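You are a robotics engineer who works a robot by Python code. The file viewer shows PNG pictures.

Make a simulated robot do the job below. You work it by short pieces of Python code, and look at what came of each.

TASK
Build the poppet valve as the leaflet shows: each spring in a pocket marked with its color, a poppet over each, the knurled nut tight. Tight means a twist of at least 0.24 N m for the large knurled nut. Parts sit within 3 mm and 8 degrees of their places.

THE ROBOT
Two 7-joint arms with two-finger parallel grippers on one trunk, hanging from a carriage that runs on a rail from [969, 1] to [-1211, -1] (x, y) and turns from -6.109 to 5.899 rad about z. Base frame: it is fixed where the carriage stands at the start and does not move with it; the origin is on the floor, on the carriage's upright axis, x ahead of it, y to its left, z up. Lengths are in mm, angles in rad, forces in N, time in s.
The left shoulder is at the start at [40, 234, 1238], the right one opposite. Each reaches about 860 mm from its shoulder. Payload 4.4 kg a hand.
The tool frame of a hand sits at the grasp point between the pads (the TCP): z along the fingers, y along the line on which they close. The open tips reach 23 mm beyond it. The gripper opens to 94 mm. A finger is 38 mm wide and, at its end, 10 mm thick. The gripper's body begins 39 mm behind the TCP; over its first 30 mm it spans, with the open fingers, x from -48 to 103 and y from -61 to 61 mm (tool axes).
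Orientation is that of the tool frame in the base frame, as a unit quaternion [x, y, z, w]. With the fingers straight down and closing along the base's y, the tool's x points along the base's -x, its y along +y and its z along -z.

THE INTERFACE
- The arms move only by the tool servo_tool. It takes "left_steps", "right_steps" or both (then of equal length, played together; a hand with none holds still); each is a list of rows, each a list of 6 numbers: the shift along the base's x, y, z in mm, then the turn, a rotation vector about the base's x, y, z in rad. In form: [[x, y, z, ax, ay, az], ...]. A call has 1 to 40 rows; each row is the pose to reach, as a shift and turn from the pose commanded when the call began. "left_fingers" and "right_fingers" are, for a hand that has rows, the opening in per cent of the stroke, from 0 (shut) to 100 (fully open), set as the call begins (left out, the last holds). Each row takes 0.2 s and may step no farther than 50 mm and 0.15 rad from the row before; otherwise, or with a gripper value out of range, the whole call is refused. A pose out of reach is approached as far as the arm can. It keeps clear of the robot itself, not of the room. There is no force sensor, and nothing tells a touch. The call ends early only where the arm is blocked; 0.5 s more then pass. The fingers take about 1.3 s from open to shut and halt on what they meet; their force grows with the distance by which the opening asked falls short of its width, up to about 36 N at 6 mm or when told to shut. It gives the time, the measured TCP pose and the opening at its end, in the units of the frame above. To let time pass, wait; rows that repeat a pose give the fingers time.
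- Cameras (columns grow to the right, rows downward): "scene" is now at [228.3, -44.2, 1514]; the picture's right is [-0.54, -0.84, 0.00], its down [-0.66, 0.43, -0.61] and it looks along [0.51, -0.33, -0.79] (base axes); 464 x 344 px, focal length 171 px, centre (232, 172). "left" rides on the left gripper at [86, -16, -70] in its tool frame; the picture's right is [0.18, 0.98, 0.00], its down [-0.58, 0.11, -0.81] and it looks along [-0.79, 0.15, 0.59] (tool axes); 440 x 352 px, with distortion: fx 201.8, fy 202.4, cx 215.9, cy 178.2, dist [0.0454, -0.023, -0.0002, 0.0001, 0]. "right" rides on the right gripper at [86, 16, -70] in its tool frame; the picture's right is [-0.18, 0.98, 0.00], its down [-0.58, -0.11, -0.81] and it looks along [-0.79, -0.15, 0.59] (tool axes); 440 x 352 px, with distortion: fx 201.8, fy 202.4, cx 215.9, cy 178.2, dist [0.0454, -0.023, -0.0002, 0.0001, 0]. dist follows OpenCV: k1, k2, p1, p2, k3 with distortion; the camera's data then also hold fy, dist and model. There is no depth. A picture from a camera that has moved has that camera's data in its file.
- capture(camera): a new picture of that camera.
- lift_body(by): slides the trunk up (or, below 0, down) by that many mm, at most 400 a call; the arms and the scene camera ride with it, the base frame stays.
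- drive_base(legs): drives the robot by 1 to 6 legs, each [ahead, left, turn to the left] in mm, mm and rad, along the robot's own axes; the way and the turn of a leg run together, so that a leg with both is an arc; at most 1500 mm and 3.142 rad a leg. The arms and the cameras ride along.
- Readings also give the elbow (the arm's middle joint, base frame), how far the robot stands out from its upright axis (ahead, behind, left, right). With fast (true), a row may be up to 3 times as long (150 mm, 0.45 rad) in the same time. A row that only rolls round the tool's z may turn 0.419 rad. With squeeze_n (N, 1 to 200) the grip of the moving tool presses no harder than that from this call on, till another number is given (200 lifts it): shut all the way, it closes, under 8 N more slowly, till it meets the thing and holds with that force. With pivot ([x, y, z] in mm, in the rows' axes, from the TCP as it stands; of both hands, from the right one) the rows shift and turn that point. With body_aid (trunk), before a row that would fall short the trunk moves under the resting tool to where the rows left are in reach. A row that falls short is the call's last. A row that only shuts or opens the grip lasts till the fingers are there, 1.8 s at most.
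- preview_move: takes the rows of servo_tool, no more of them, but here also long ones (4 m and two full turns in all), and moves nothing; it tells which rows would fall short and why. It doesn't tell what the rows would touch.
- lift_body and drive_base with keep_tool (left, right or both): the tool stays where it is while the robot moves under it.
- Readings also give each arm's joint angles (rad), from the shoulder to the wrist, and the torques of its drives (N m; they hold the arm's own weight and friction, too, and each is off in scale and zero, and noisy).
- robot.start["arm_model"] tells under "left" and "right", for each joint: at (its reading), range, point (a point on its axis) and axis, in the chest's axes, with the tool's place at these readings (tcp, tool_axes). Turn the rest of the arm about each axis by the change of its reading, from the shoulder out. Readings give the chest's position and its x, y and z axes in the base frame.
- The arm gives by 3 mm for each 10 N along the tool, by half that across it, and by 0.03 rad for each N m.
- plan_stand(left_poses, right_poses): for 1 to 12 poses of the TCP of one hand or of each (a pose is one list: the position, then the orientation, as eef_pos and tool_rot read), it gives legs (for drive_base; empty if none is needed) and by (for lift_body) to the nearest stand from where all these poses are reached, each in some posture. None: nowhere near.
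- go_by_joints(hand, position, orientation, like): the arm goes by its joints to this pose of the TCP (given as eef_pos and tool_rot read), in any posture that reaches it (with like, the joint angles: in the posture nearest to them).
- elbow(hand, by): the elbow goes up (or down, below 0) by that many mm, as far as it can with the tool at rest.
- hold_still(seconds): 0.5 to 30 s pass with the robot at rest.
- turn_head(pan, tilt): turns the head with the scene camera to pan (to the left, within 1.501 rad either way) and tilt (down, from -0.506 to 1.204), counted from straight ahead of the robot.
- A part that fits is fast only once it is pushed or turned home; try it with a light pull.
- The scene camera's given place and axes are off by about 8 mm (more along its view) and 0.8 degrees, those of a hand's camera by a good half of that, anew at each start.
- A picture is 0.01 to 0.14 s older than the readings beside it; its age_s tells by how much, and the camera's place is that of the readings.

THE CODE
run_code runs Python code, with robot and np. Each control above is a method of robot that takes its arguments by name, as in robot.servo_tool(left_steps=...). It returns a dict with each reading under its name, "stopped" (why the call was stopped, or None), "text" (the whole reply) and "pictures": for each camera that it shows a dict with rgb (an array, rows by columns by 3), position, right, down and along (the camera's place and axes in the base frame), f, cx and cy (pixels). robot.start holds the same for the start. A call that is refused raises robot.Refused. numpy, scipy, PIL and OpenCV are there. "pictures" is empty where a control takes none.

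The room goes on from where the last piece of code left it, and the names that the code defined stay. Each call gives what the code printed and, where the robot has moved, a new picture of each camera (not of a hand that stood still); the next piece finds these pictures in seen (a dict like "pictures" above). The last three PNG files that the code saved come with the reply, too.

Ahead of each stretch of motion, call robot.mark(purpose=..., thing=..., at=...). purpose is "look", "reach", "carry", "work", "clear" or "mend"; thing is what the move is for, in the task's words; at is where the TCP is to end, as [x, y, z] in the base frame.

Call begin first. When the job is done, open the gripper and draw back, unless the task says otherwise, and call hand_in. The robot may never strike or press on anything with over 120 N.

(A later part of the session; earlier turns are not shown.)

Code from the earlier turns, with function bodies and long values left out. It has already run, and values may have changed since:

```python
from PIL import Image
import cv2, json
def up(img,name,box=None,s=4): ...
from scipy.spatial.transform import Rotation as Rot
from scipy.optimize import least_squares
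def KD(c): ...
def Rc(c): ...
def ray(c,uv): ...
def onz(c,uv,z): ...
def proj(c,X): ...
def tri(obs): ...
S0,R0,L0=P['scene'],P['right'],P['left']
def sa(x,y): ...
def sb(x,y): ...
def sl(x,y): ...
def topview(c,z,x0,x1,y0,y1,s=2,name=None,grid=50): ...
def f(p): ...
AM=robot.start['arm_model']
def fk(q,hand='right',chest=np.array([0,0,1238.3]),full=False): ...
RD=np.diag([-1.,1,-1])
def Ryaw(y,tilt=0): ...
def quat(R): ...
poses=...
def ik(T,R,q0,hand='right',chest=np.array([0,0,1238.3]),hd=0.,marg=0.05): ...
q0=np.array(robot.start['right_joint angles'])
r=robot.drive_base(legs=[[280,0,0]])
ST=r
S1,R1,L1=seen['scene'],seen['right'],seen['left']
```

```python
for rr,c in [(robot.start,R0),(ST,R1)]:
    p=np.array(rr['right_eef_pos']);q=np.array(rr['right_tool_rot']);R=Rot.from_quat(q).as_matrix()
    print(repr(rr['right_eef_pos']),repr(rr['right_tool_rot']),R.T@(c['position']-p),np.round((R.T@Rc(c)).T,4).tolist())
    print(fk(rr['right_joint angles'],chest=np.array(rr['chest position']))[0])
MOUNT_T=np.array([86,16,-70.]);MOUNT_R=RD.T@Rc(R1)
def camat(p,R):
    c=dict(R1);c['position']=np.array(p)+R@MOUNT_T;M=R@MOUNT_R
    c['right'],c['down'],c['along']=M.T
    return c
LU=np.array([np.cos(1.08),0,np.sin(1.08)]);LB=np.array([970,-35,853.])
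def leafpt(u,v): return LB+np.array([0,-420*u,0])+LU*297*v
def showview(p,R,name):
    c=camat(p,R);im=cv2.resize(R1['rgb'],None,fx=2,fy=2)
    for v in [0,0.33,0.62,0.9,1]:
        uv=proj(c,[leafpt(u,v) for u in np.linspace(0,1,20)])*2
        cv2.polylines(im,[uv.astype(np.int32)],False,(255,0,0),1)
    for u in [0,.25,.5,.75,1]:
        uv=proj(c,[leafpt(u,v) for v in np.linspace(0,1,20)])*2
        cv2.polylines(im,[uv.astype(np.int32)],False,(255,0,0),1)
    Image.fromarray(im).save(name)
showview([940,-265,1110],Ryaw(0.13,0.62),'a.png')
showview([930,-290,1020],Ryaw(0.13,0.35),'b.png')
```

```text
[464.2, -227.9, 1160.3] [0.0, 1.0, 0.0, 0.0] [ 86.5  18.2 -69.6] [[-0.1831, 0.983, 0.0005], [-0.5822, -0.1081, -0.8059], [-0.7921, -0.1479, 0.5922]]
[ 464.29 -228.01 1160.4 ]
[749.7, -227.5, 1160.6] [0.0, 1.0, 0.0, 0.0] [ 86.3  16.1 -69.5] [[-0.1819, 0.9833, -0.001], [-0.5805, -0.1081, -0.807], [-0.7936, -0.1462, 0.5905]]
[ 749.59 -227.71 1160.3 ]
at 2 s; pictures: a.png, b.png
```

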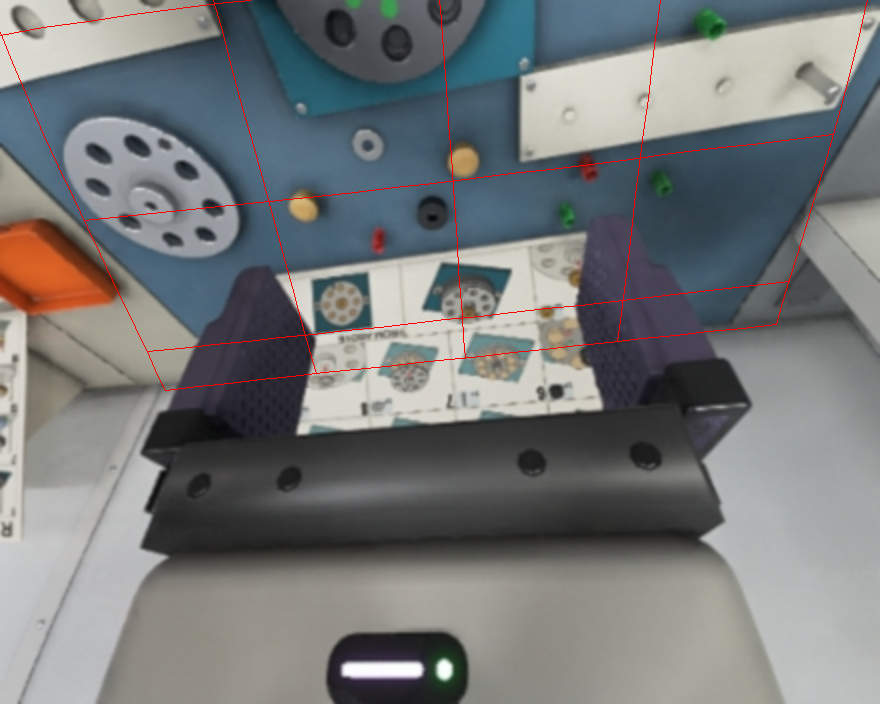

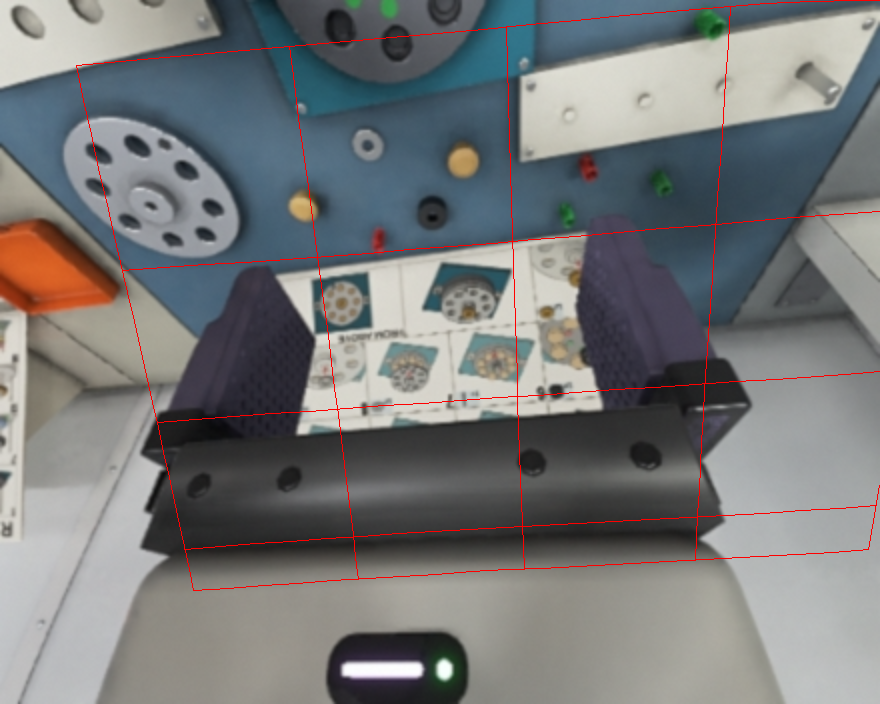

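```python
import pickle,time
from scipy.spatial.transform import Slerp
CMD={'p':np.array([749.65,-227.6,1160.5]),'R':RD.copy()}
LOG=[]   # pictures with readings
def meas(r): return np.array(r['right_eef_pos']),Rot.from_quat(r['right_tool_rot']).as_matrix()
def keep(r,tag,pic=None):
    pic=pic if pic is not None else r['pictures'].get('right')
    p,R=meas(r)
    e=dict(tag=tag,pic=pic,p=p,R=R,q=np.array(r['right_joint angles']),w=r['right_grip_width'],cp=CMD['p'].copy(),cR=CMD['R'].copy(),chest=np.array(r['chest position']),tq=np.array(r['right_joint torques']))
    LOG.append(e);return e
def path(wps,v=42.,w=0.13,ease=True,rnd=25.,vend=None):
    Ps=[CMD['p']]+[np.array(a[0],float) for a in wps]
    Rs=[CMD['R']]
    for a in wps: Rs.append(a[1] if len(a)>1 and a[1] is not None else Rs[-1])
    # dense samples with cost (in rows)
    PP=[Ps[0]];RR=[Rot.from_matrix(Rs[0])];cost=[0.]
    for i in range(len(wps)):
        vi=wps[i][2] if len(wps[i])>2 else v
        d=Ps[i+1]-Ps[i];rv=Rot.from_matrix(Rs[i+1]@Rs[i].T).as_rotvec()
        c=max(np.linalg.norm(d)/vi,np.linalg.norm(rv)/w,1e-6);n=max(2,int(c*20))
        for k in range(1,n+1):
            PP.append(Ps[i]+d*k/n);RR.append(Rot.from_rotvec(rv*k/n)*Rot.from_matrix(Rs[i]));cost.append(cost[-1]+c/n)
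    PP=np.array(PP);cost=np.array(cost);C=cost[-1]
    if C<1e-3: return [(Ps[-1],Rs[-1])]
    if ease and C>1.5:
        N=int(np.ceil(C+1.0));wts=np.ones(N);wts[0]=.5;wts[-1]=.5
    else:
        N=int(np.ceil(C-1e-6));wts=np.ones(max(N,1))
    s=np.cumsum(wts)/wts.sum()*C
    sl_=Slerp(cost,Rot.concatenate(RR));out=[]
    for x in s:
        x=min(x,C);out.append((np.array([np.interp(x,cost,PP[:,j]) for j in range(3)]),sl_(x).as_matrix()))
    return out
def rows_of(pl): return [list(map(float,np.r_[p-CMD['p'],Rot.from_matrix(R@CMD['R'].T).as_rotvec()])) for p,R in pl]
LAST={}
def play(pl,fingers=None,tag='',squeeze=None,quiet=False,**kw):
    rows=rows_of(pl)
    a=dict(right_steps=rows,**kw)
    if fingers is not None: a['right_fingers']=float(np.clip(fingers/94*100,0,100))
    if squeeze is not None: a['squeeze_n']=squeeze
    r=robot.servo_tool(**a)
    CMD['p'],CMD['R']=pl[-1][0].copy(),pl[-1][1].copy()
    LAST['r']=r
    e=keep(r,tag)
    if not quiet or r['stopped']:
        print(tag,'n',len(rows),'t',r['time'],'p',e['p'],'dp',e['p']-CMD['p'],'dr(mrad)',1000*Rot.from_matrix(e['R']@CMD['R'].T).as_rotvec(),'w',e['w'],'stop',r['stopped'],'\n   q',e['q'],'tq',e['tq'],'chest',e['chest'])
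    if r['stopped']: print(r['text'])
    return e
def move(wps,fingers=None,tag='',squeeze=None,hold=0,quiet=False,**kw):
    pl=path(wps,**kw);pl+= [pl[-1]]*hold
    return play(pl,fingers,tag,squeeze,quiet)
def preview(wps,**kw):
    print(robot.preview_move(right_steps=rows_of(path(wps,**kw)))['text'])
keep(ST,'R1',R1)
W=[([940,-265,1110],Ryaw(0.13,0.68))]
preview(W)
robot.mark(purpose="look",thing="leaflet",at=[940,-265,1110])
e=move(W,tag='leafA')
print(LAST['r']['pictures'].keys())
```

```text
every row is in reach
leafA n 7 t 4.2 p [ 939.8 -265.3 1111.6] dp [-0.2 -0.3  1.6] dr(mrad) [-0.24 -2.83 -2.73] w 93.9 stop None 
   q [ 1.26  0.8  -1.11  1.68  0.95 -1.28  0.68] tq [21.15  1.36  8.51  0.93 -0.02  0.27 -0.1 ] chest [ 284.8   -0.  1235.5]
dict_keys([])
at 4 s; pictures: scene, right
```

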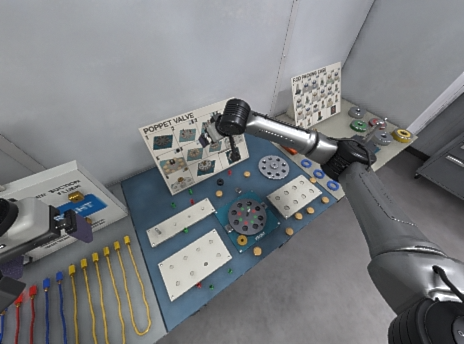

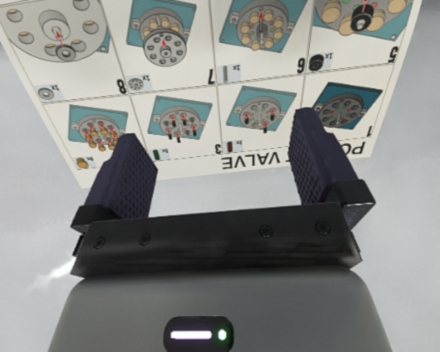

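```python
def snap(tag=None,n=1,cam='right'):
    ims=[]
    for i in range(n):
        r=robot.capture(camera=cam);c=r['pictures'][cam];ims.append(c['rgb'].astype(np.float32))
    c=dict(c);c['rgb']=np.clip(np.mean(ims,0)+.5,0,255).astype(np.uint8)
    if cam!='right': return c
    if 'right_eef_pos' not in r: r=LAST['r']
    return keep(r,tag or 'snap',c)
r=robot.capture(camera='right');print(r['text']);print(r.keys())
e=snap('leafA',4)
im=e['pic']['rgb'][::-1,::-1]
up(im,'a.png',(30,160,240,352),6)
up(im,'b.png',(220,160,440,352),6)
print(e['R'].T@(e['pic']['position']-e['p']), seen['right']['position'],e['pic']['position'])
```

```text
taken
dict_keys(['stopped', 'text', 'taken', 'pictures'])
[ 86.12  16.84 -67.73] [ 829.  -262.5 1109.8] [ 829.  -262.5 1109.8]
at 4 s; pictures: a.png, b.png
```

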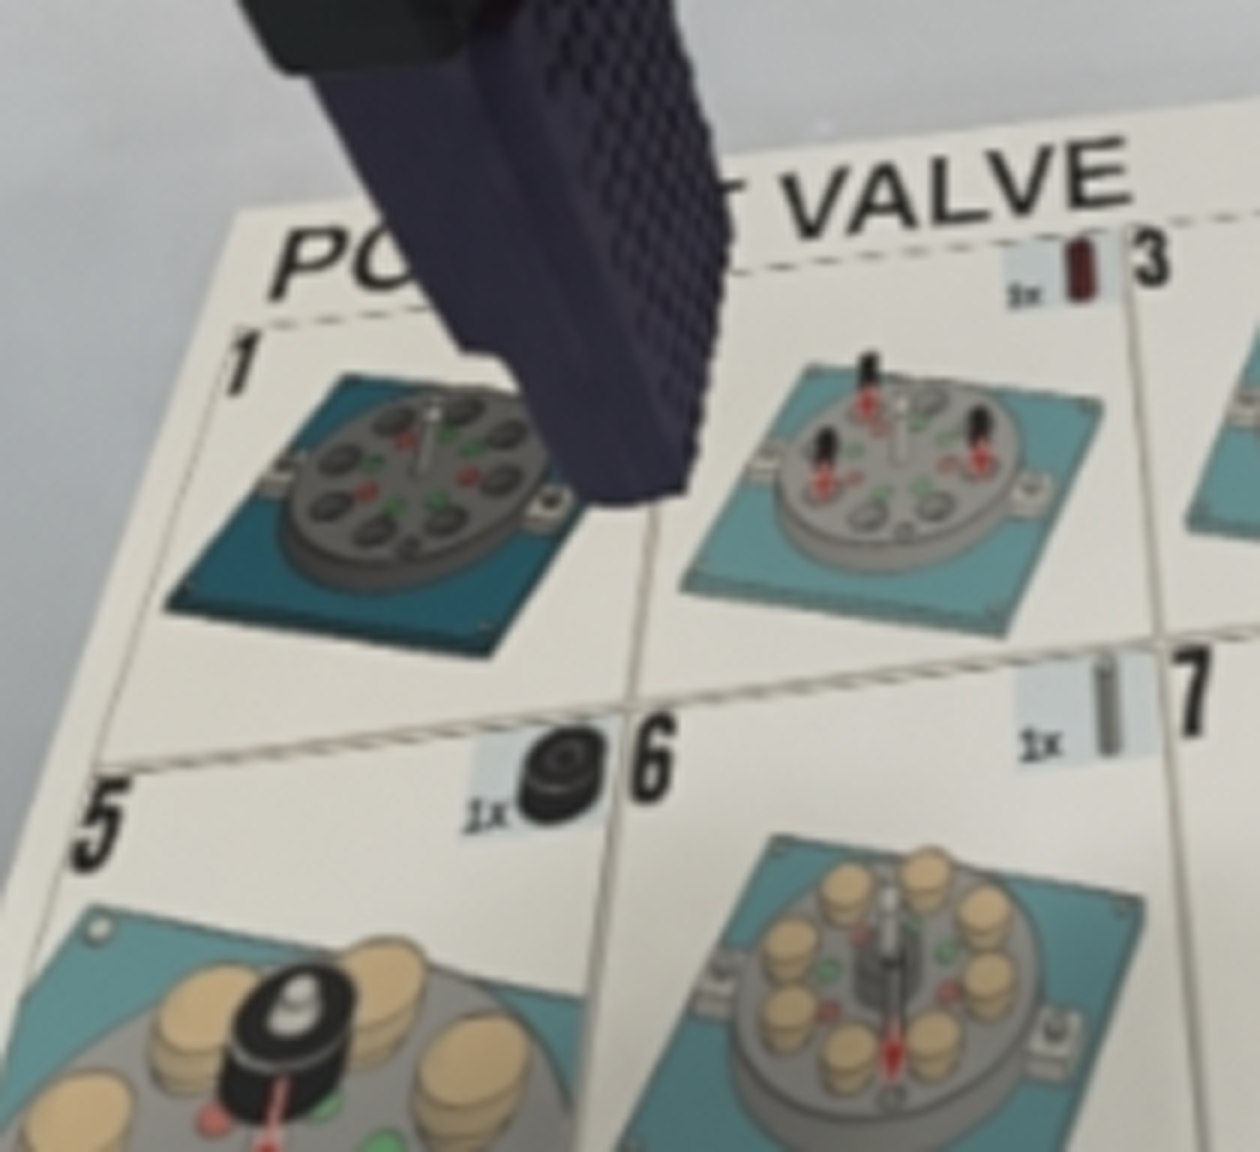

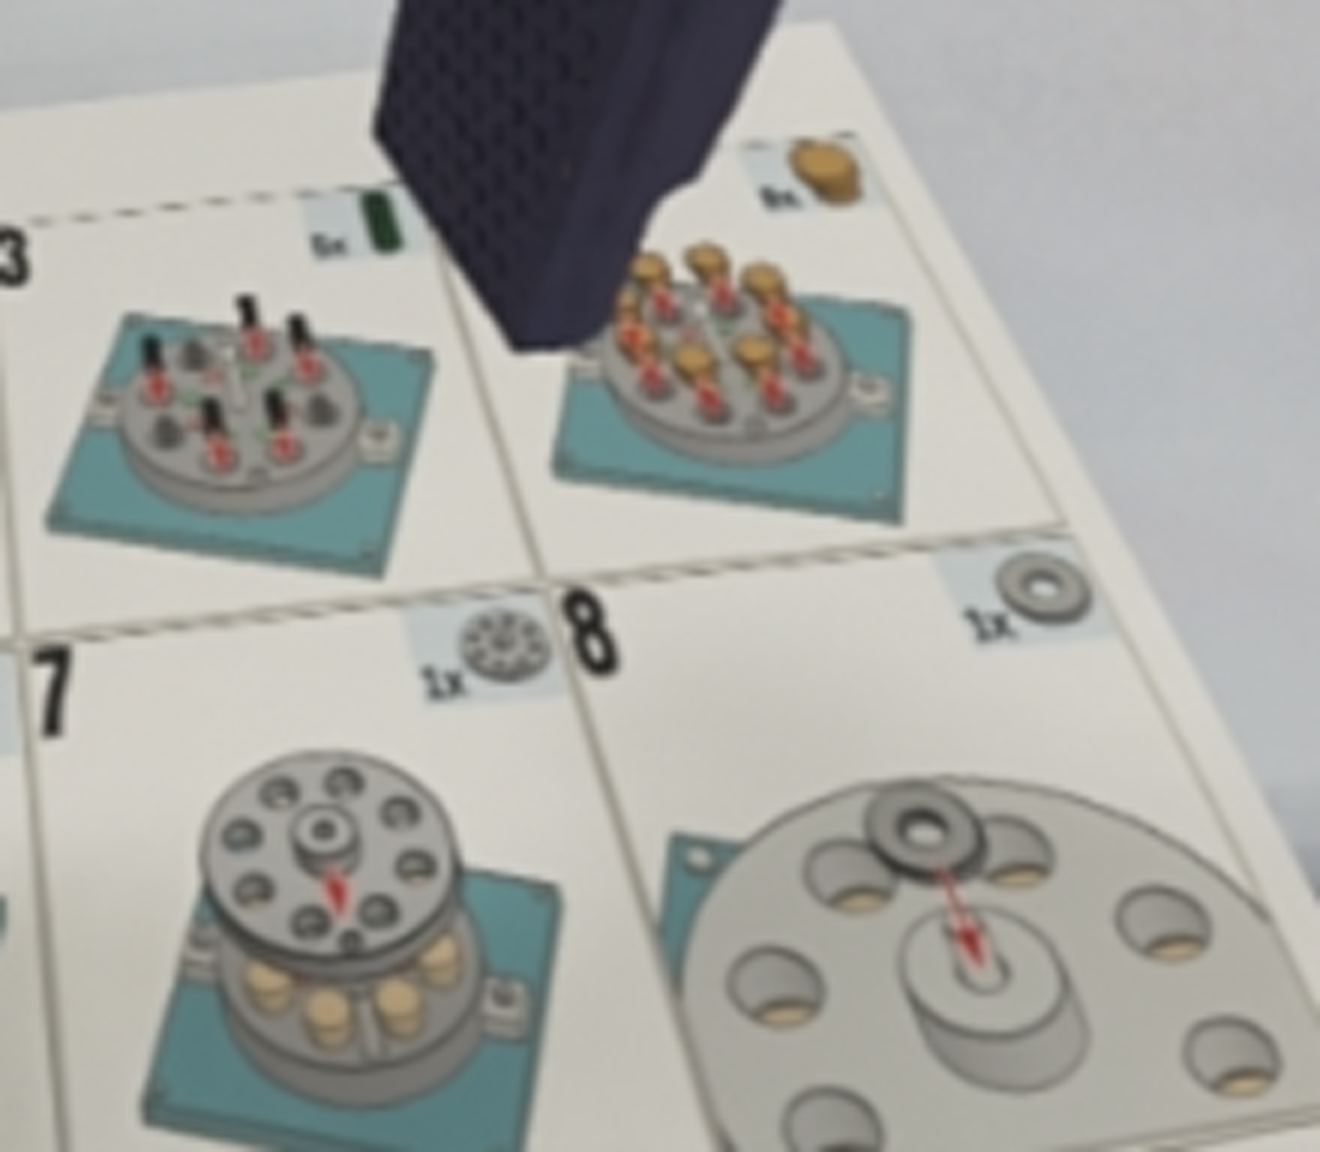

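```python
from scipy import ndimage as ndi
def blobs(img,kind,minA=4):
    h=cv2.cvtColor(img,cv2.COLOR_RGB2HSV).astype(int);H,S,V=h[...,0],h[...,1],h[...,2]
    if kind=='r': m=((H<8)|(H>168))&(S>110)&(V>50)
    if kind=='g': m=(H>50)&(H<82)&(S>100)&(V>40)
    if kind=='p': m=(H>12)&(H<28)&(S>70)&(V>70)
    lab,n=ndi.label(m);out=[]
    for i in range(1,n+1):
        yy,xx=np.nonzero(lab==i)
        if len(xx)>=minA: out.append((xx.mean(),yy.mean(),len(xx)))
    return out
for nm,c in [('R0',R0),('R1',R1),('S1',S1),('L0',L0),('L1',L1)]:
    for k,z in [('r',866),('g',866),('p',874)]:
        o=[]
        for x,y,a in blobs(c['rgb'],k):
            X=onz(c,(x,y),z)
            if 540<X[0]<965 and -660<X[1]<140 and ray(c,(x,y))[2]<0: o.append((round(X[0]),round(X[1]),a))
        print(nm,k,o)
```

```text
R0 r [(607, 0, 97), (698, -236, 16), (719, -292, 12), (742, -237, 11), (881, -109, 20), (921, -323, 17)]
R0 g [(581, -29, 124), (585, -100, 101), (687, -259, 14), (697, -282, 10), (720, -227, 10), (741, -282, 8), (918, -126, 22)]
R0 p [(726, 134, 462), (579, -211, 191), (565, -350, 181), (578, -480, 151), (588, -423, 168), (641, -188, 197), (575, -567, 151), (669, -605, 99), (839, -221, 55), (857, -379, 46)]
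R1 r [(888, -107, 75), (931, -321, 52)]
R1 g [(738, -281, 24), (745, -257, 60), (795, -35, 175), (918, -36, 103), (936, -121, 80)]
R1 p [(855, -219, 193), (872, -378, 155)]
S1 r [(941, -304, 4), (893, -88, 10), (697, -226, 4), (613, 17, 13)]
S1 g [(945, -102, 7), (920, -17, 13), (796, -18, 12), (592, -86, 7), (588, -14, 10)]
S1 p [(883, -364, 18), (691, -595, 27), (861, -201, 26), (594, -559, 24), (596, -469, 34), (605, -412, 38), (581, -339, 35), (650, -174, 81), (591, -197, 53)]
L0 r [(603, 3, 76), (741, -255, 18), (926, -322, 30)]
L0 g [(581, -100, 120), (577, -28, 107), (718, -246, 15), (751, -277, 6), (911, -33, 25)]
L0 p [(639, -192, 289), (842, -216, 57)]
L1 r [(881, -106, 110)]
L1 g [(792, -38, 5), (909, -35, 91), (930, -121, 96)]
L1 p []
at 4 s; pictures: none, as the robot has not moved
```

```python
print('stud top',tri([(R0,sb(709,408)),(S1,(130+654/5.5,90+661/5.5))]))
robot.mark(purpose="reach",thing="red spring",at=[926,-321,892])
W=[([918,-321,965],Ryaw(0))]
preview(W)
e=move(W,fingers=36,tag='preA',hold=1)
e=snap('preA',3)
up(e['pic']['rgb'][::-1,::-1],'a.png',(0,110,440,352),3.2)
```

```text
stud top (array([ 716.91, -255.34,  913.94]), [array([ 1.3, -0.9]), array([ 0.6, -0.7])])
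every row is in reach
preA n 8 t 5.9 p [ 918.  -320.3  964.4] dp [ 0.   0.7 -0.6] dr(mrad) [-0.  6.  2.] w 36.3 stop None 
   q [ 1.2   0.68 -1.21  1.22  1.26 -1.58  0.48] tq [23.63  2.21  7.15  1.54  0.43 -0.26 -0.14] chest [ 284.9   -0.4 1237.2]
at 6 s; pictures: scene, right, a.png
```

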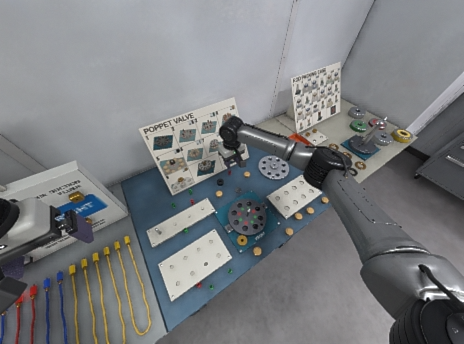

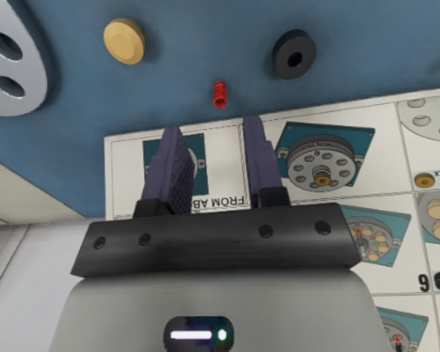

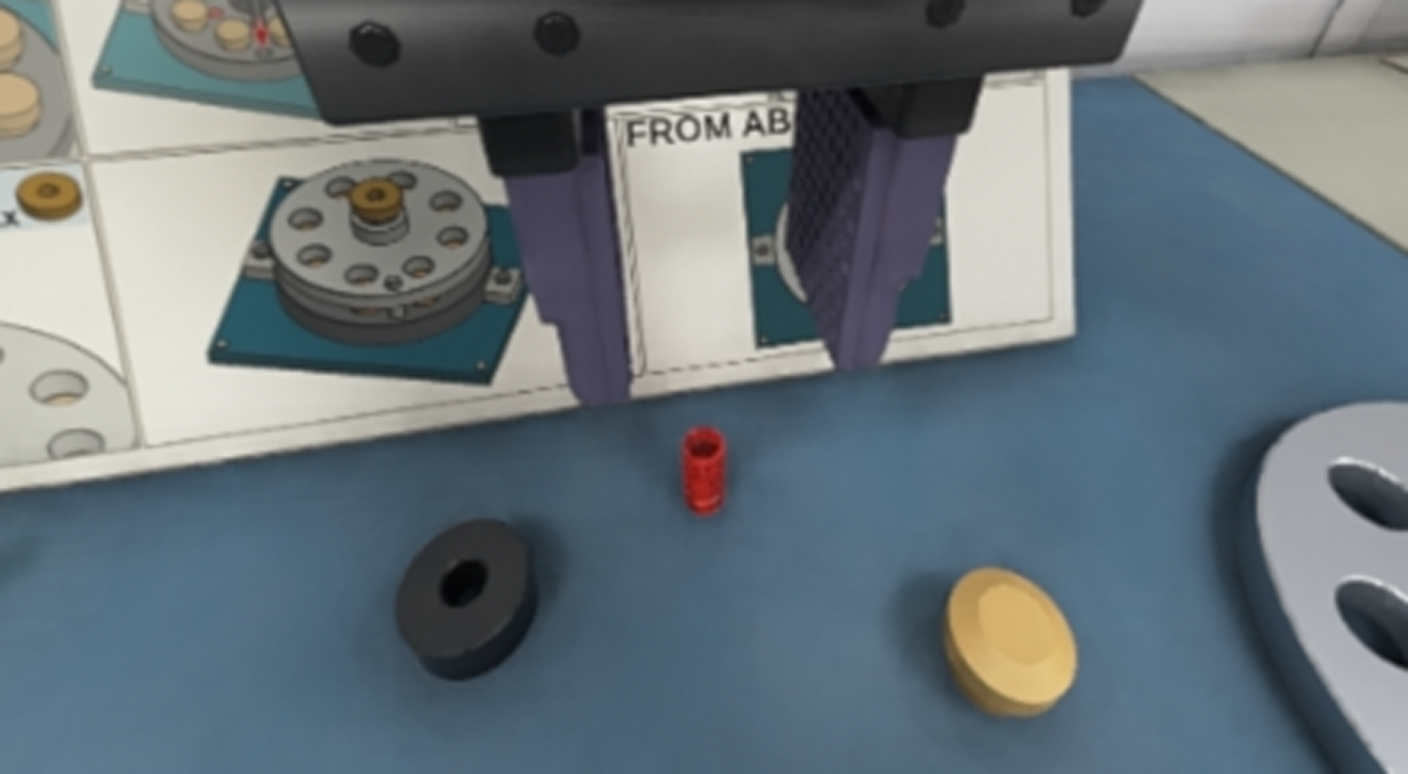

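```python
def zoom(img,cx,cy,h=20,s=12,marks=None,gam=1.0,ticks=True,w=None):
    w=w or h
    x0,y0=int(round(cx))-w,int(round(cy))-h
    M=np.array([[s,0,-(x0-.5)*s-.5],[0,s,-(y0-.5)*s-.5]],float)
    im=cv2.warpAffine(img,M,(2*w*s,2*h*s),flags=cv2.INTER_CUBIC)
    if gam!=1: im=(255*(im/255.)**gam).astype(np.uint8)
    im=np.ascontiguousarray(im)
    st=5 if max(h,w)<=30 else 10 if max(h,w)<=80 else 20
    if ticks:
        for x in range(x0,x0+2*w):
            if x%st==0:
                q=int((x-x0+.5)*s);cv2.line(im,(q,0),(q,6),(255,255,0),1);cv2.putText(im,str(x),(q-12,18),0,0.38,(255,255,0),1)
        for y in range(y0,y0+2*h):
            if y%st==0:
                q=int((y-y0+.5)*s);cv2.line(im,(0,q),(6,q),(255,255,0),1);cv2.putText(im,str(y),(8,q+4),0,0.38,(255,255,0),1)
    for m in (marks or []):
        uv,col=m[0],m[1]
        uv=np.atleast_2d(uv);q=(uv-[x0-.5,y0-.5])*s-.5
        if len(m)>2 and m[2]=='l': cv2.polylines(im,[np.round(q*16).astype(np.int32)],False,col,1,cv2.LINE_AA,4)
        else:
            for a in q: cv2.circle(im,tuple(int(v) for v in np.round(a*16)),24,col,-1,cv2.LINE_AA,4)
    return im
def sheet(ims,name,cols=None):
    cols=cols or len(ims);H=max(i.shape[0] for i in ims);W_=max(i.shape[1] for i in ims)
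    rows=-(-len(ims)//cols);o=np.zeros((rows*(H+4),cols*(W_+4),3),np.uint8)
    for k,i in enumerate(ims): o[(k//cols)*(H+4):(k//cols)*(H+4)+i.shape[0],(k%cols)*(W_+4):(k%cols)*(W_+4)+i.shape[1]]=i
    Image.fromarray(o).save(name)
PA=LOG[-1];LA=[l for l in LOG if l['tag']=='leafA'][-1]
sheet([zoom(PA['pic']['rgb'],215,160,60,7,gam=.6,w=100),zoom(LA['pic']['rgb'],215,160,60,7,gam=.6,w=100)],'a.png',1)
sheet([zoom(PA['pic']['rgb'],220,96,20,14),zoom(R1['rgb'],189,122,20,14)],'b.png')
```

```text
at 6 s; pictures: a.png, b.png
```

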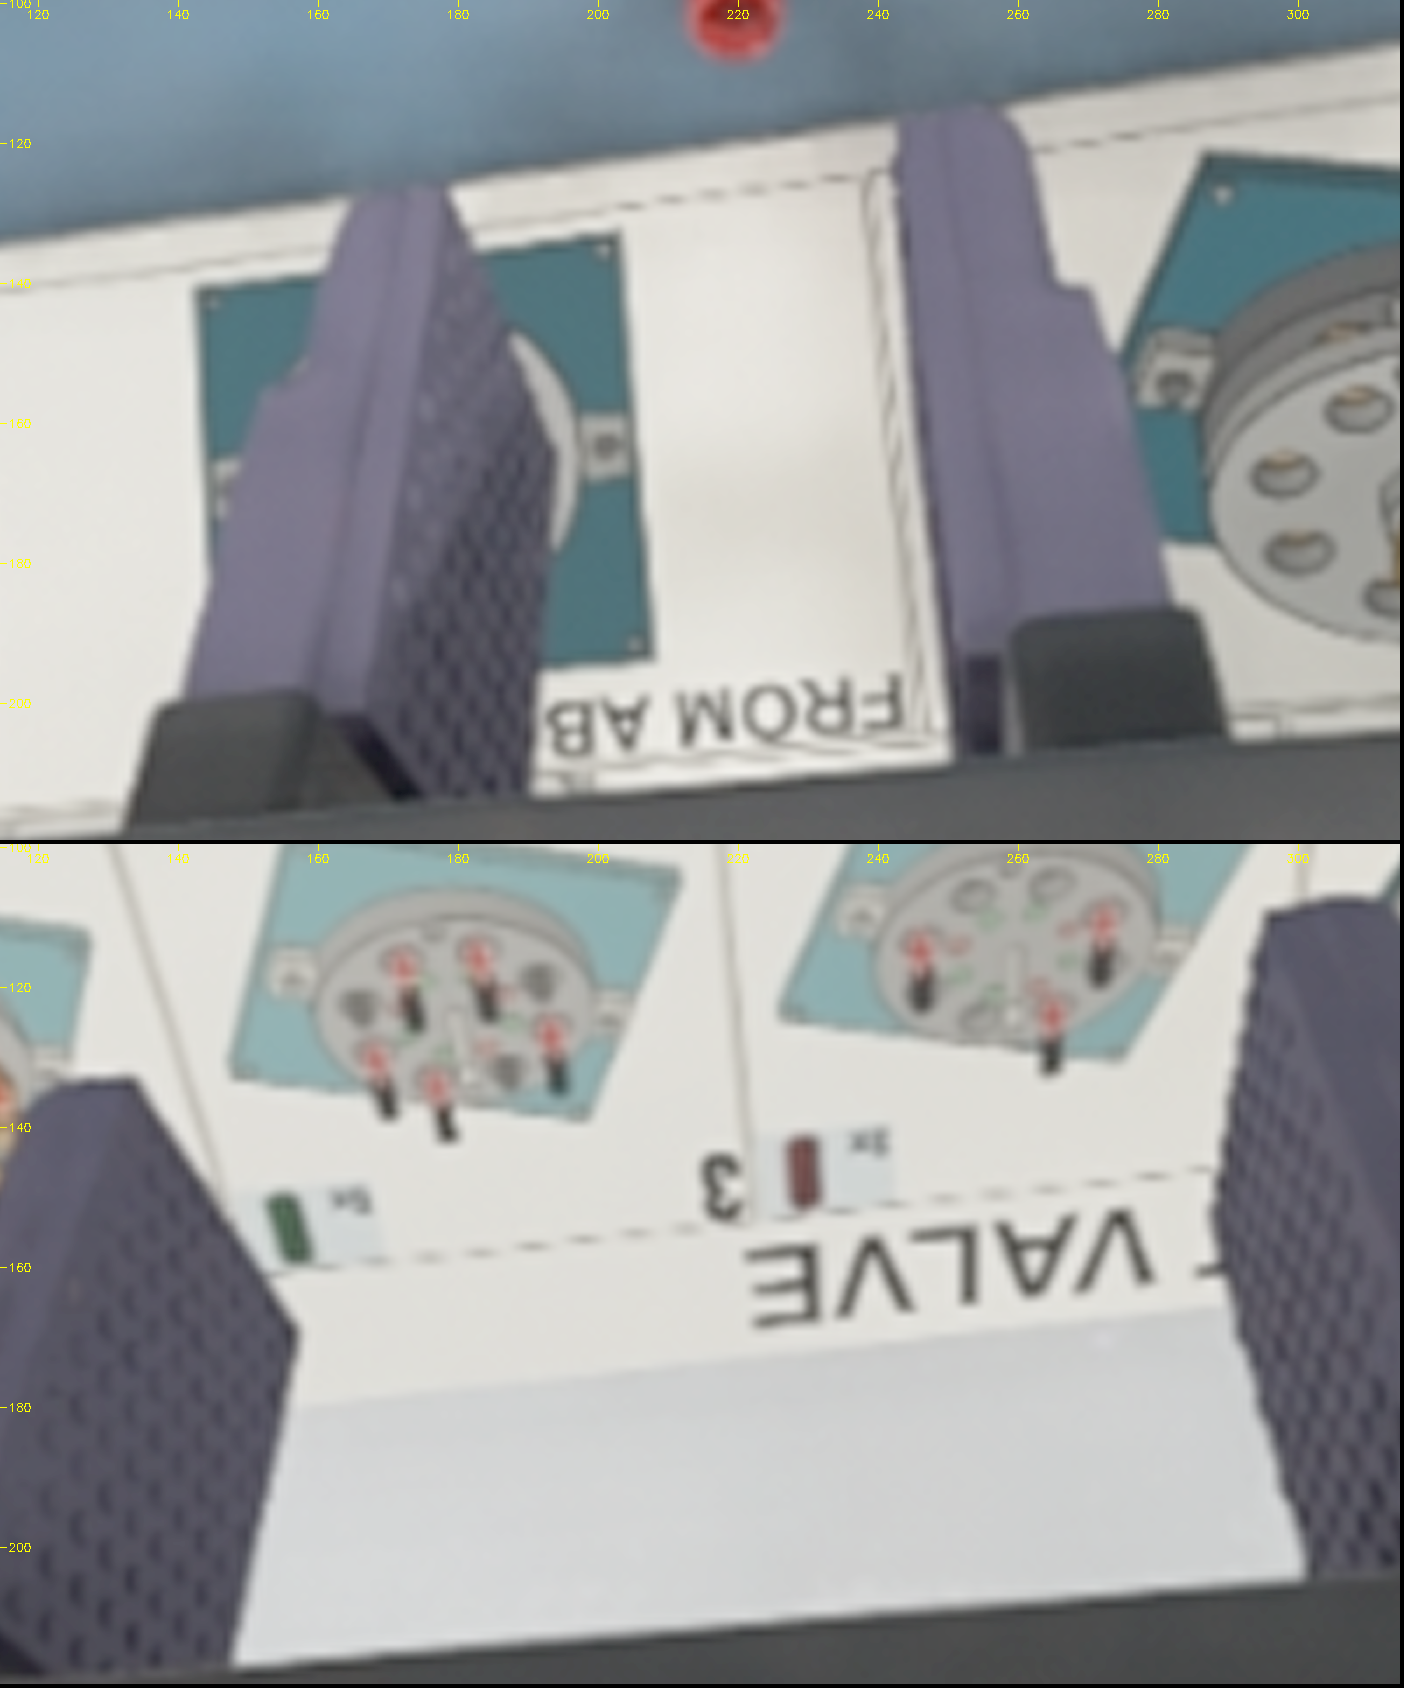

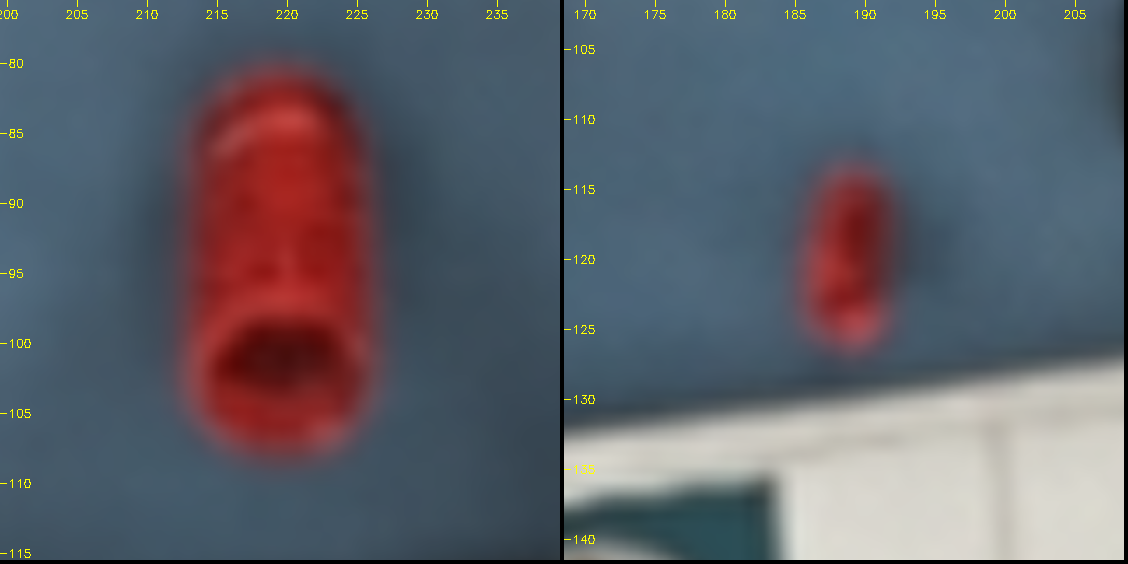

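```python
# nominal mount: average of given camera axes
MR=Rot.concatenate([Rot.from_matrix(RD.T@Rc(R0)),Rot.from_matrix(RD.T@Rc(R1)),Rot.from_matrix(LA['R'].T@Rc(LA['pic'])),Rot.from_matrix(PA['R'].T@Rc(PA['pic']))]).mean().as_matrix()
print(np.round(MR.T,4).tolist())
MT0=np.array([86,16,-70.]);MR0=MR.copy()
MNT=np.zeros(6)
def mkcam(p,R,m=None,rgb=None):
    m=MNT if m is None else m
    M=R@Rot.from_rotvec(m[3:]).as_matrix()@MR0
    return dict(position=np.array(p)+R@(MT0+m[:3]),right=M[:,0],down=M[:,1],along=M[:,2],f=201.8,fy=202.4,cx=215.9,cy=178.2,dist=R1['dist'],rgb=rgb)
FOBS=[(1,-1,93.9,(133.7,133.0)),(-1,-1,93.9,(157.3,169)),(1,1,93.9,(295.3,109.3)),(-1,1,93.9,(287.6,152.5)),(1,-1,36.3,(178.5,126.0)),(-1,-1,36.3,(194,164)),(1,1,36.3,(243,116.5))]
def fres(m,a,dw,tz=23):
    c=mkcam(np.zeros(3),np.eye(3),m)
    return np.concatenate([proj(c,[sx*a,sy*(w+dw)/2,tz])-uv for sx,sy,w,uv in FOBS])
s=least_squares(lambda x:np.r_[fres(x[:6],x[6],x[7])/0.4,x[:3]/4,x[3:6]/0.008,x[7]/1],np.r_[np.zeros(6),15,0])
print(s.x[:3],s.x[3:6]*1000,s.x[6:],s.fun[:14]*.4, np.sqrt(np.diag(np.linalg.inv(s.jac.T@s.jac))))
MNT=s.x[:6].copy()
cA=mkcam(PA['p'],PA['R'],rgb=PA['pic']['rgb']);c1=mkcam([749.65,-227.6,1160.5],RD,rgb=R1['rgb']);c0=mkcam([464.3,-227.8,1160.4],RD,rgb=R0['rgb'])
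def rot(x,y): return (439-((x+.5)/3.2-.5),351-(130+(y+.5)/3.2-.5))
def rotA(x,y): return (439-((x+.5)/3.2-.5),351-(110+(y+.5)/3.2-.5))
print('spring top',tri([(cA,(219.6,102.3)),(c1,(188.7,124.3)),(c0,sb(676,530))]))
print('spring bottom',tri([(cA,(219.5,86)),(c1,(189.3,115.8)),(c0,sb(676,514))]))
print('spacer top',tri([(cA,rotA(464,584)),(c1,rot(716,362)),(c0,sb(738,502))]))
print('pop top',tri([(cA,rotA(1012,626)),(c1,rot(922,376)),(c0,sb(595,500))]))
print('washer',tri([(c1,rot(820,476)),(c0,sb(673,447))]))
print('leaf corner',tri([(cA,rotA(1075,335)),(c1,rot(970,272)),(c0,sb(543,546))]))
```

```text
[[-0.1838, 0.983, -0.0005], [-0.5813, -0.1091, -0.8063], [-0.7926, -0.1479, 0.5915]]
[ 6.2   0.19 -3.81] [ -4.68  -0.75 -10.07] [17.68  1.8 ] [-0.04 -0.18 -0.13 -0.43 -0.05 -0.58  0.37  0.27  0.22  0.38  0.13  0.17 -0.44  0.38] [0.9  0.75 0.85 0.   0.01 0.   0.2  0.46]
spring top (array([ 937.88, -320.28,  866.04]), [array([-0.8,  0.7]), array([ 0.4, -0.6]), array([-0. ,  0.2])])
spring bottom (array([ 927.77, -317.93,  853.34]), [array([-0.2, -0.8]), array([-0.1,  0.5]), array([ 0.1, -0.1])])
spacer top (array([ 913.08, -255.08,  859.21]), [array([-2.4, -0.3]), array([ 0.1, -0.4]), array([0.5, 0.4])])
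pop top (array([ 879.4, -384.7,  862.1]), [array([ 0.8, -0.6]), array([-0.3,  0.3]), array([-0., -0.])])
washer (array([ 837.27, -303.96,  845.63]), [array([ 0., -0.]), array([-0.,  0.])])
leaf corner (array([ 968.2 , -466.92,  848.7 ]), [array([-0.2, -1.5]), array([0.1, 0.8]), array([-0., -0.])])
at 6 s; pictures: none, as the robot has not moved
```

```python
def campose(c):
    R=Rot.from_matrix(Rc(c)@MR0.T).as_matrix();return c['position']-R@MT0,R
E0=dict(tag='R0',pic=R0,p=np.array(robot.start['right_eef_pos']),R=RD.copy(),q=np.array(robot.start['right_joint angles']),w=93.9,cp=np.array([464.3,-227.8,1160.4]),cR=RD.copy(),chest=np.array(robot.start['chest position']))
E1=LOG[0]
for e in [E0,E1,LA,PA]:
    pc,Rcam=campose(e['pic']);pf,Rf=fk(e['q'],chest=e['chest'])
    rv=lambda R:1000*Rot.from_matrix(R@e['cR'].T).as_rotvec()
    print(e['tag'],'read',e['p']-e['cp'],rv(e['R']),'cam',pc-e['cp'],rv(Rcam),'fk',pf-e['cp'],rv(Rf))
print(LAST['r']['text'])
```

```text
R0 read [-0.1 -0.1 -0.1] [0. 0. 0.] cam [-0.66  2.1  -0.57] [-0.83  1.01  0.65] fk [-0.01 -0.21 -0.  ] [-1.49  1.59 -0.4 ]
R1 read [0.05 0.1  0.1 ] [0. 0. 0.] cam [-0.13  0.38 -0.3 ] [ 0.22 -1.25  1.96] fk [-0.06 -0.11 -0.2 ] [-1.49  1.59 -0.4 ]
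leafA read [-0.2 -0.3  1.6] [-0.24 -2.83 -2.73] cam [ 1.02  0.71 -0.32] [ 1.35 -2.09 -2.7 ] fk [0.2  0.02 1.41] [-0.26 -3.24 -2.66]
preA read [ 0.   0.7 -0.6] [-0.  6.  2.] cam [ 0.41  2.09 -0.98] [-0.7   5.71  0.42] fk [ 0.47  0.01 -0.52] [-1.2   6.37  1.  ]
time: 5.9
left_eef_pos: [747.1, 171.3, 1202.9]
left_tool_rot: [-0.001, 1.0, 0.0, 0.0]
left_grip_width: 94.0
left_joint angles: [1.48, 0.665, -1.068, 1.955, 1.676, -2.012, 1.295]
left_joint torques: [18.25, 0.22, 7.65, -1.47, -0.04, 0.02, 0.03]
left_elbow: [637.6, 442.4, 1223.3]
right_eef_pos: [918.0, -320.3, 964.4]
right_tool_rot: [-0.001, 1.0, 0.0, -0.003]
right_grip_width: 36.3
right_joint angles: [1.197, 0.677, -1.213, 1.216, 1.262, -1.583, 0.485]
right_joint torques: [23.63, 2.21, 7.15, 1.54, 0.43, -0.26, -0.14]
right_elbow: [618.8, -445.8, 1133.2]
right joints allow a turn about the tool's z of: [2.618, -3.491]
trunk travel left (down, up): [-375.0, 395.0]
robot x, y, heading: [282.0, -0.7, -0.004]
stands out: [687.0, 94.0, 522.0, 524.0]
chest position: [284.9, -0.4, 1237.2]
chest axes: [[1.0, 0.0001, 0.0001], [-0.0001, 1.0, 0.0002], [-0.0001, -0.0002, 1.0]]
head pan, tilt: [-0.574, 0.911]
at 6 s; pictures: none, as the robot has not moved
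```

```python
def best(e):
    pf,Rf=fk(e['q'],chest=e['chest'])
    if e.get('pic') is not None:
        pc,Rcam=campose(e['pic'])
        return .5*e['p']+.35*pf+.15*pc,Rot.from_matrix([e['R'],Rf,Rcam]).mean([.33,.33,.33]).as_matrix()
    return .58*e['p']+.42*pf,Rot.from_matrix([e['R'],Rf]).mean().as_matrix()
def cam(e,m=None):
    p,R=e.get('ba') or best(e)
    return mkcam(p,R,m,e['pic']['rgb'])
c0,c1,cL,cA=cam(E0),cam(E1),cam(LA),cam(PA)
ims=[topview(c,850,540,1000,-640,140,1.7) for c in (c0,c1)]
sheet(ims,'a.png',1)
ims=[topview(c,850,540,1000,-400,140,1.7) for c in (L0,L1)]
sheet(ims,'b.png',1)
```

```text
at 6 s; pictures: a.png, b.png
```

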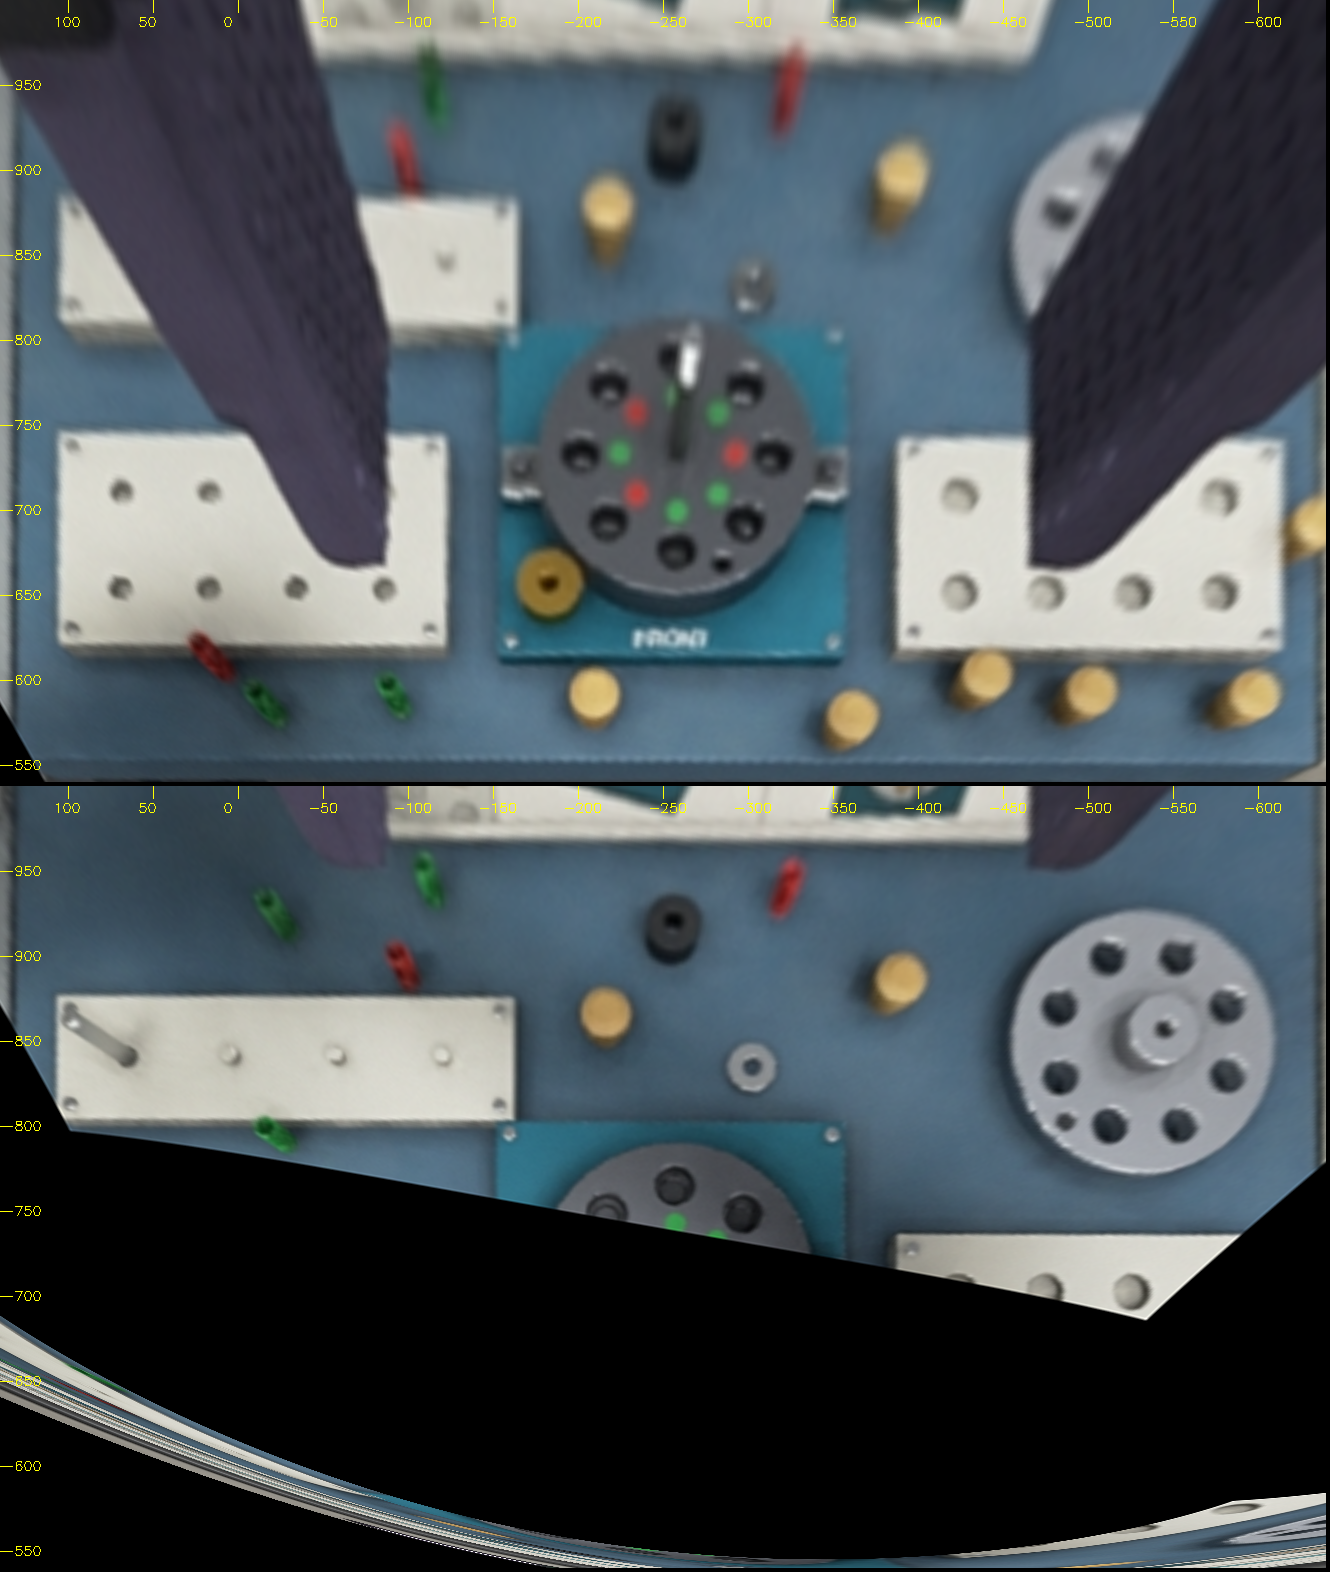

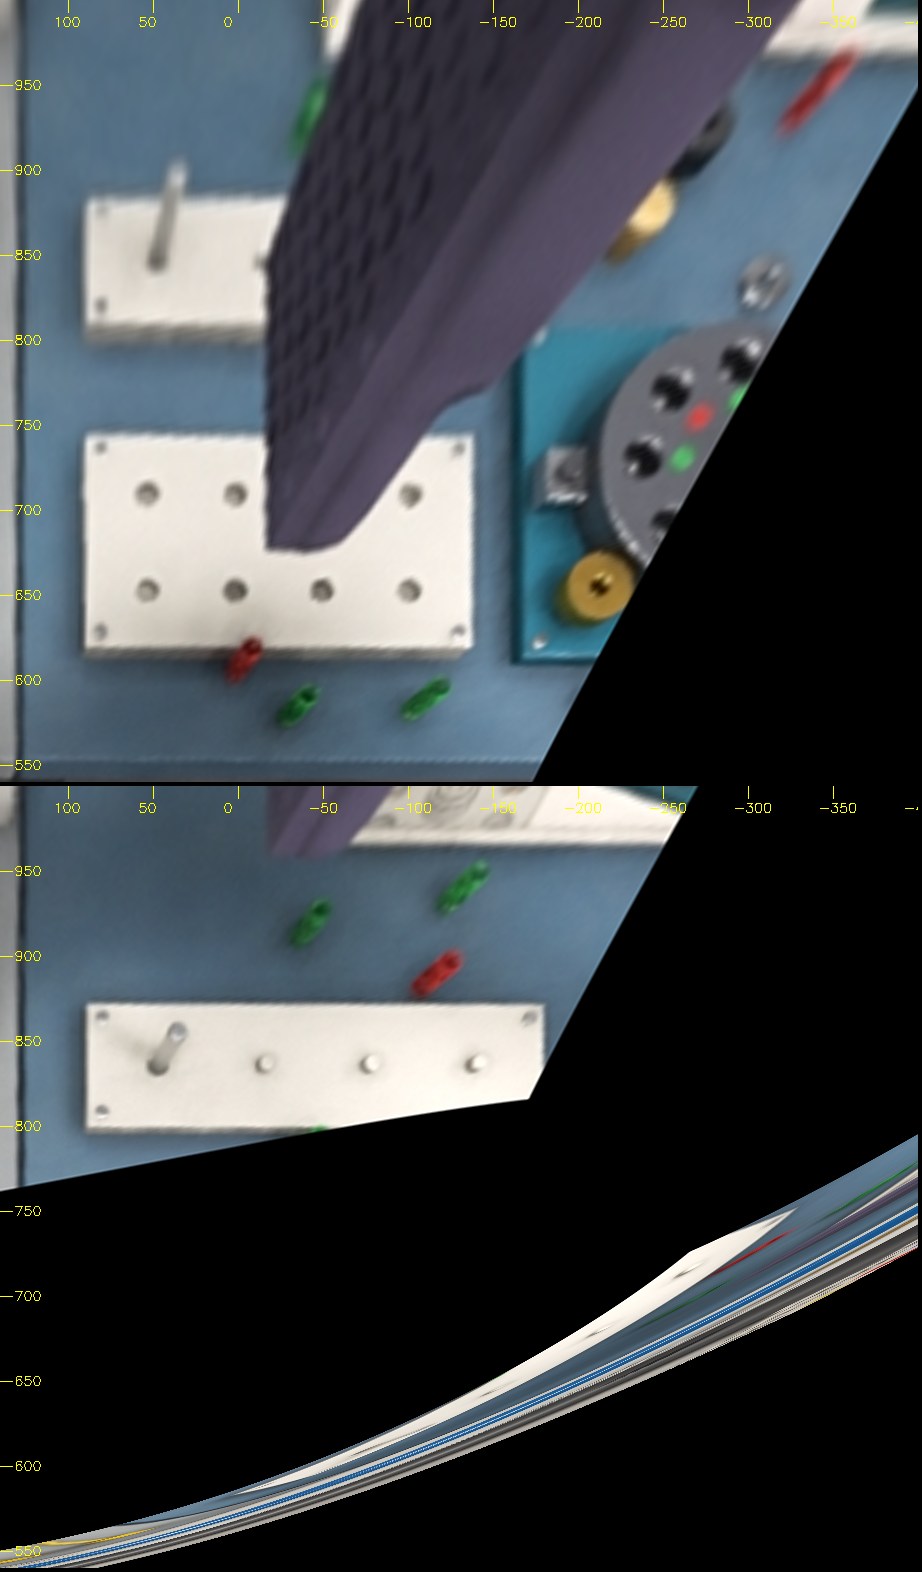

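```python
def tv2uv(c,col,row,z=850,x1=1000,y1=140,s=1.7): return proj(c,[x1-row/s,y1-col/s,z])
OBS=[]  # (view key, point name, uv, sigma)
VIEWS={'R0':E0,'R1':E1,'LA':LA,'PA':PA}
d0=dict(s1=(502,209),s2=(502,305),s3=(74,209),s4=(73,304),peg=(445,262),t1=(513,337),t2=(835,336),t3=(511,641),t4=(833,642),wash=(753,285),l1=(72,446),l2=(432,448),l3=(72,628),l4=(430,629),r1=(906,452),d1=(637,412),d2=(620,453),popA=(608,203),popB=(902,170),spc=(676,121),nut=(549,583))
d1=dict(s1=(500,1010),s2=(499,1104),s3=(71,1010),s4=(70,1105),peg=(442,1055),t1=(510,1134),t2=(833,1135),wash=(752,1067),r1=(911,1250),popA=(606,1011),popB=(902,977),spc=(673,921))
dl0=dict(s3=(101,210),s4=(101,305),l1=(101,447),l2=(459,448),l3=(100,632),l4=(459,632),t1=(540,336),t3=(540,641),wash=(765,284),d1=(700,417),d2=(682,458),nut=(601,585))
dl1=dict(s3=(102,1018),s4=(102,1112),s1=(530,1018),peg=(477,1063))
for k,v in d0.items(): OBS.append(('R0',k,tv2uv(c0,*v),.5))
for k,v in d1.items(): OBS.append(('R1',k,tv2uv(c1,v[0],v[1]-786),.5))
for k,v in dl0.items(): OBS.append(('L0',k,tv2uv(L0,*v),.5))
for k,v in dl1.items(): OBS.append(('L1',k,tv2uv(L1,v[0],v[1]-786),.5))
OBS+=[('PA','spc',np.array(rotA(464,582)),.6),('PA','popB',np.array(rotA(1012,626)),.8)]
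# leaflet rectification
LB=np.array([968,-42,848.])
def leafview(c,s=1.5):
    u,v=np.meshgrid(np.arange(0,440*s)/s-10,np.arange(0,320*s)/s)
    pts=LB+np.c_[np.zeros(u.size),-u.ravel(),np.zeros(u.size)]+np.outer(310-v.ravel(),LU)
    uv=proj(c,pts).astype(np.float32);Y=(pts-c['position'])@Rc(c)
    uv[(np.hypot(Y[:,0],Y[:,1])>1.6*Y[:,2])]=-50
    uv=uv.reshape(u.shape+(2,))
    return cv2.remap(c['rgb'],uv[...,0],uv[...,1],cv2.INTER_CUBIC),uv
LV={k:leafview(cam(VIEWS[k])) for k in ['R0','R1','LA','PA']}
sheet([LV[k][0] for k in LV],'a.png',2)
```

```text
at 6 s; pictures: a.png
```

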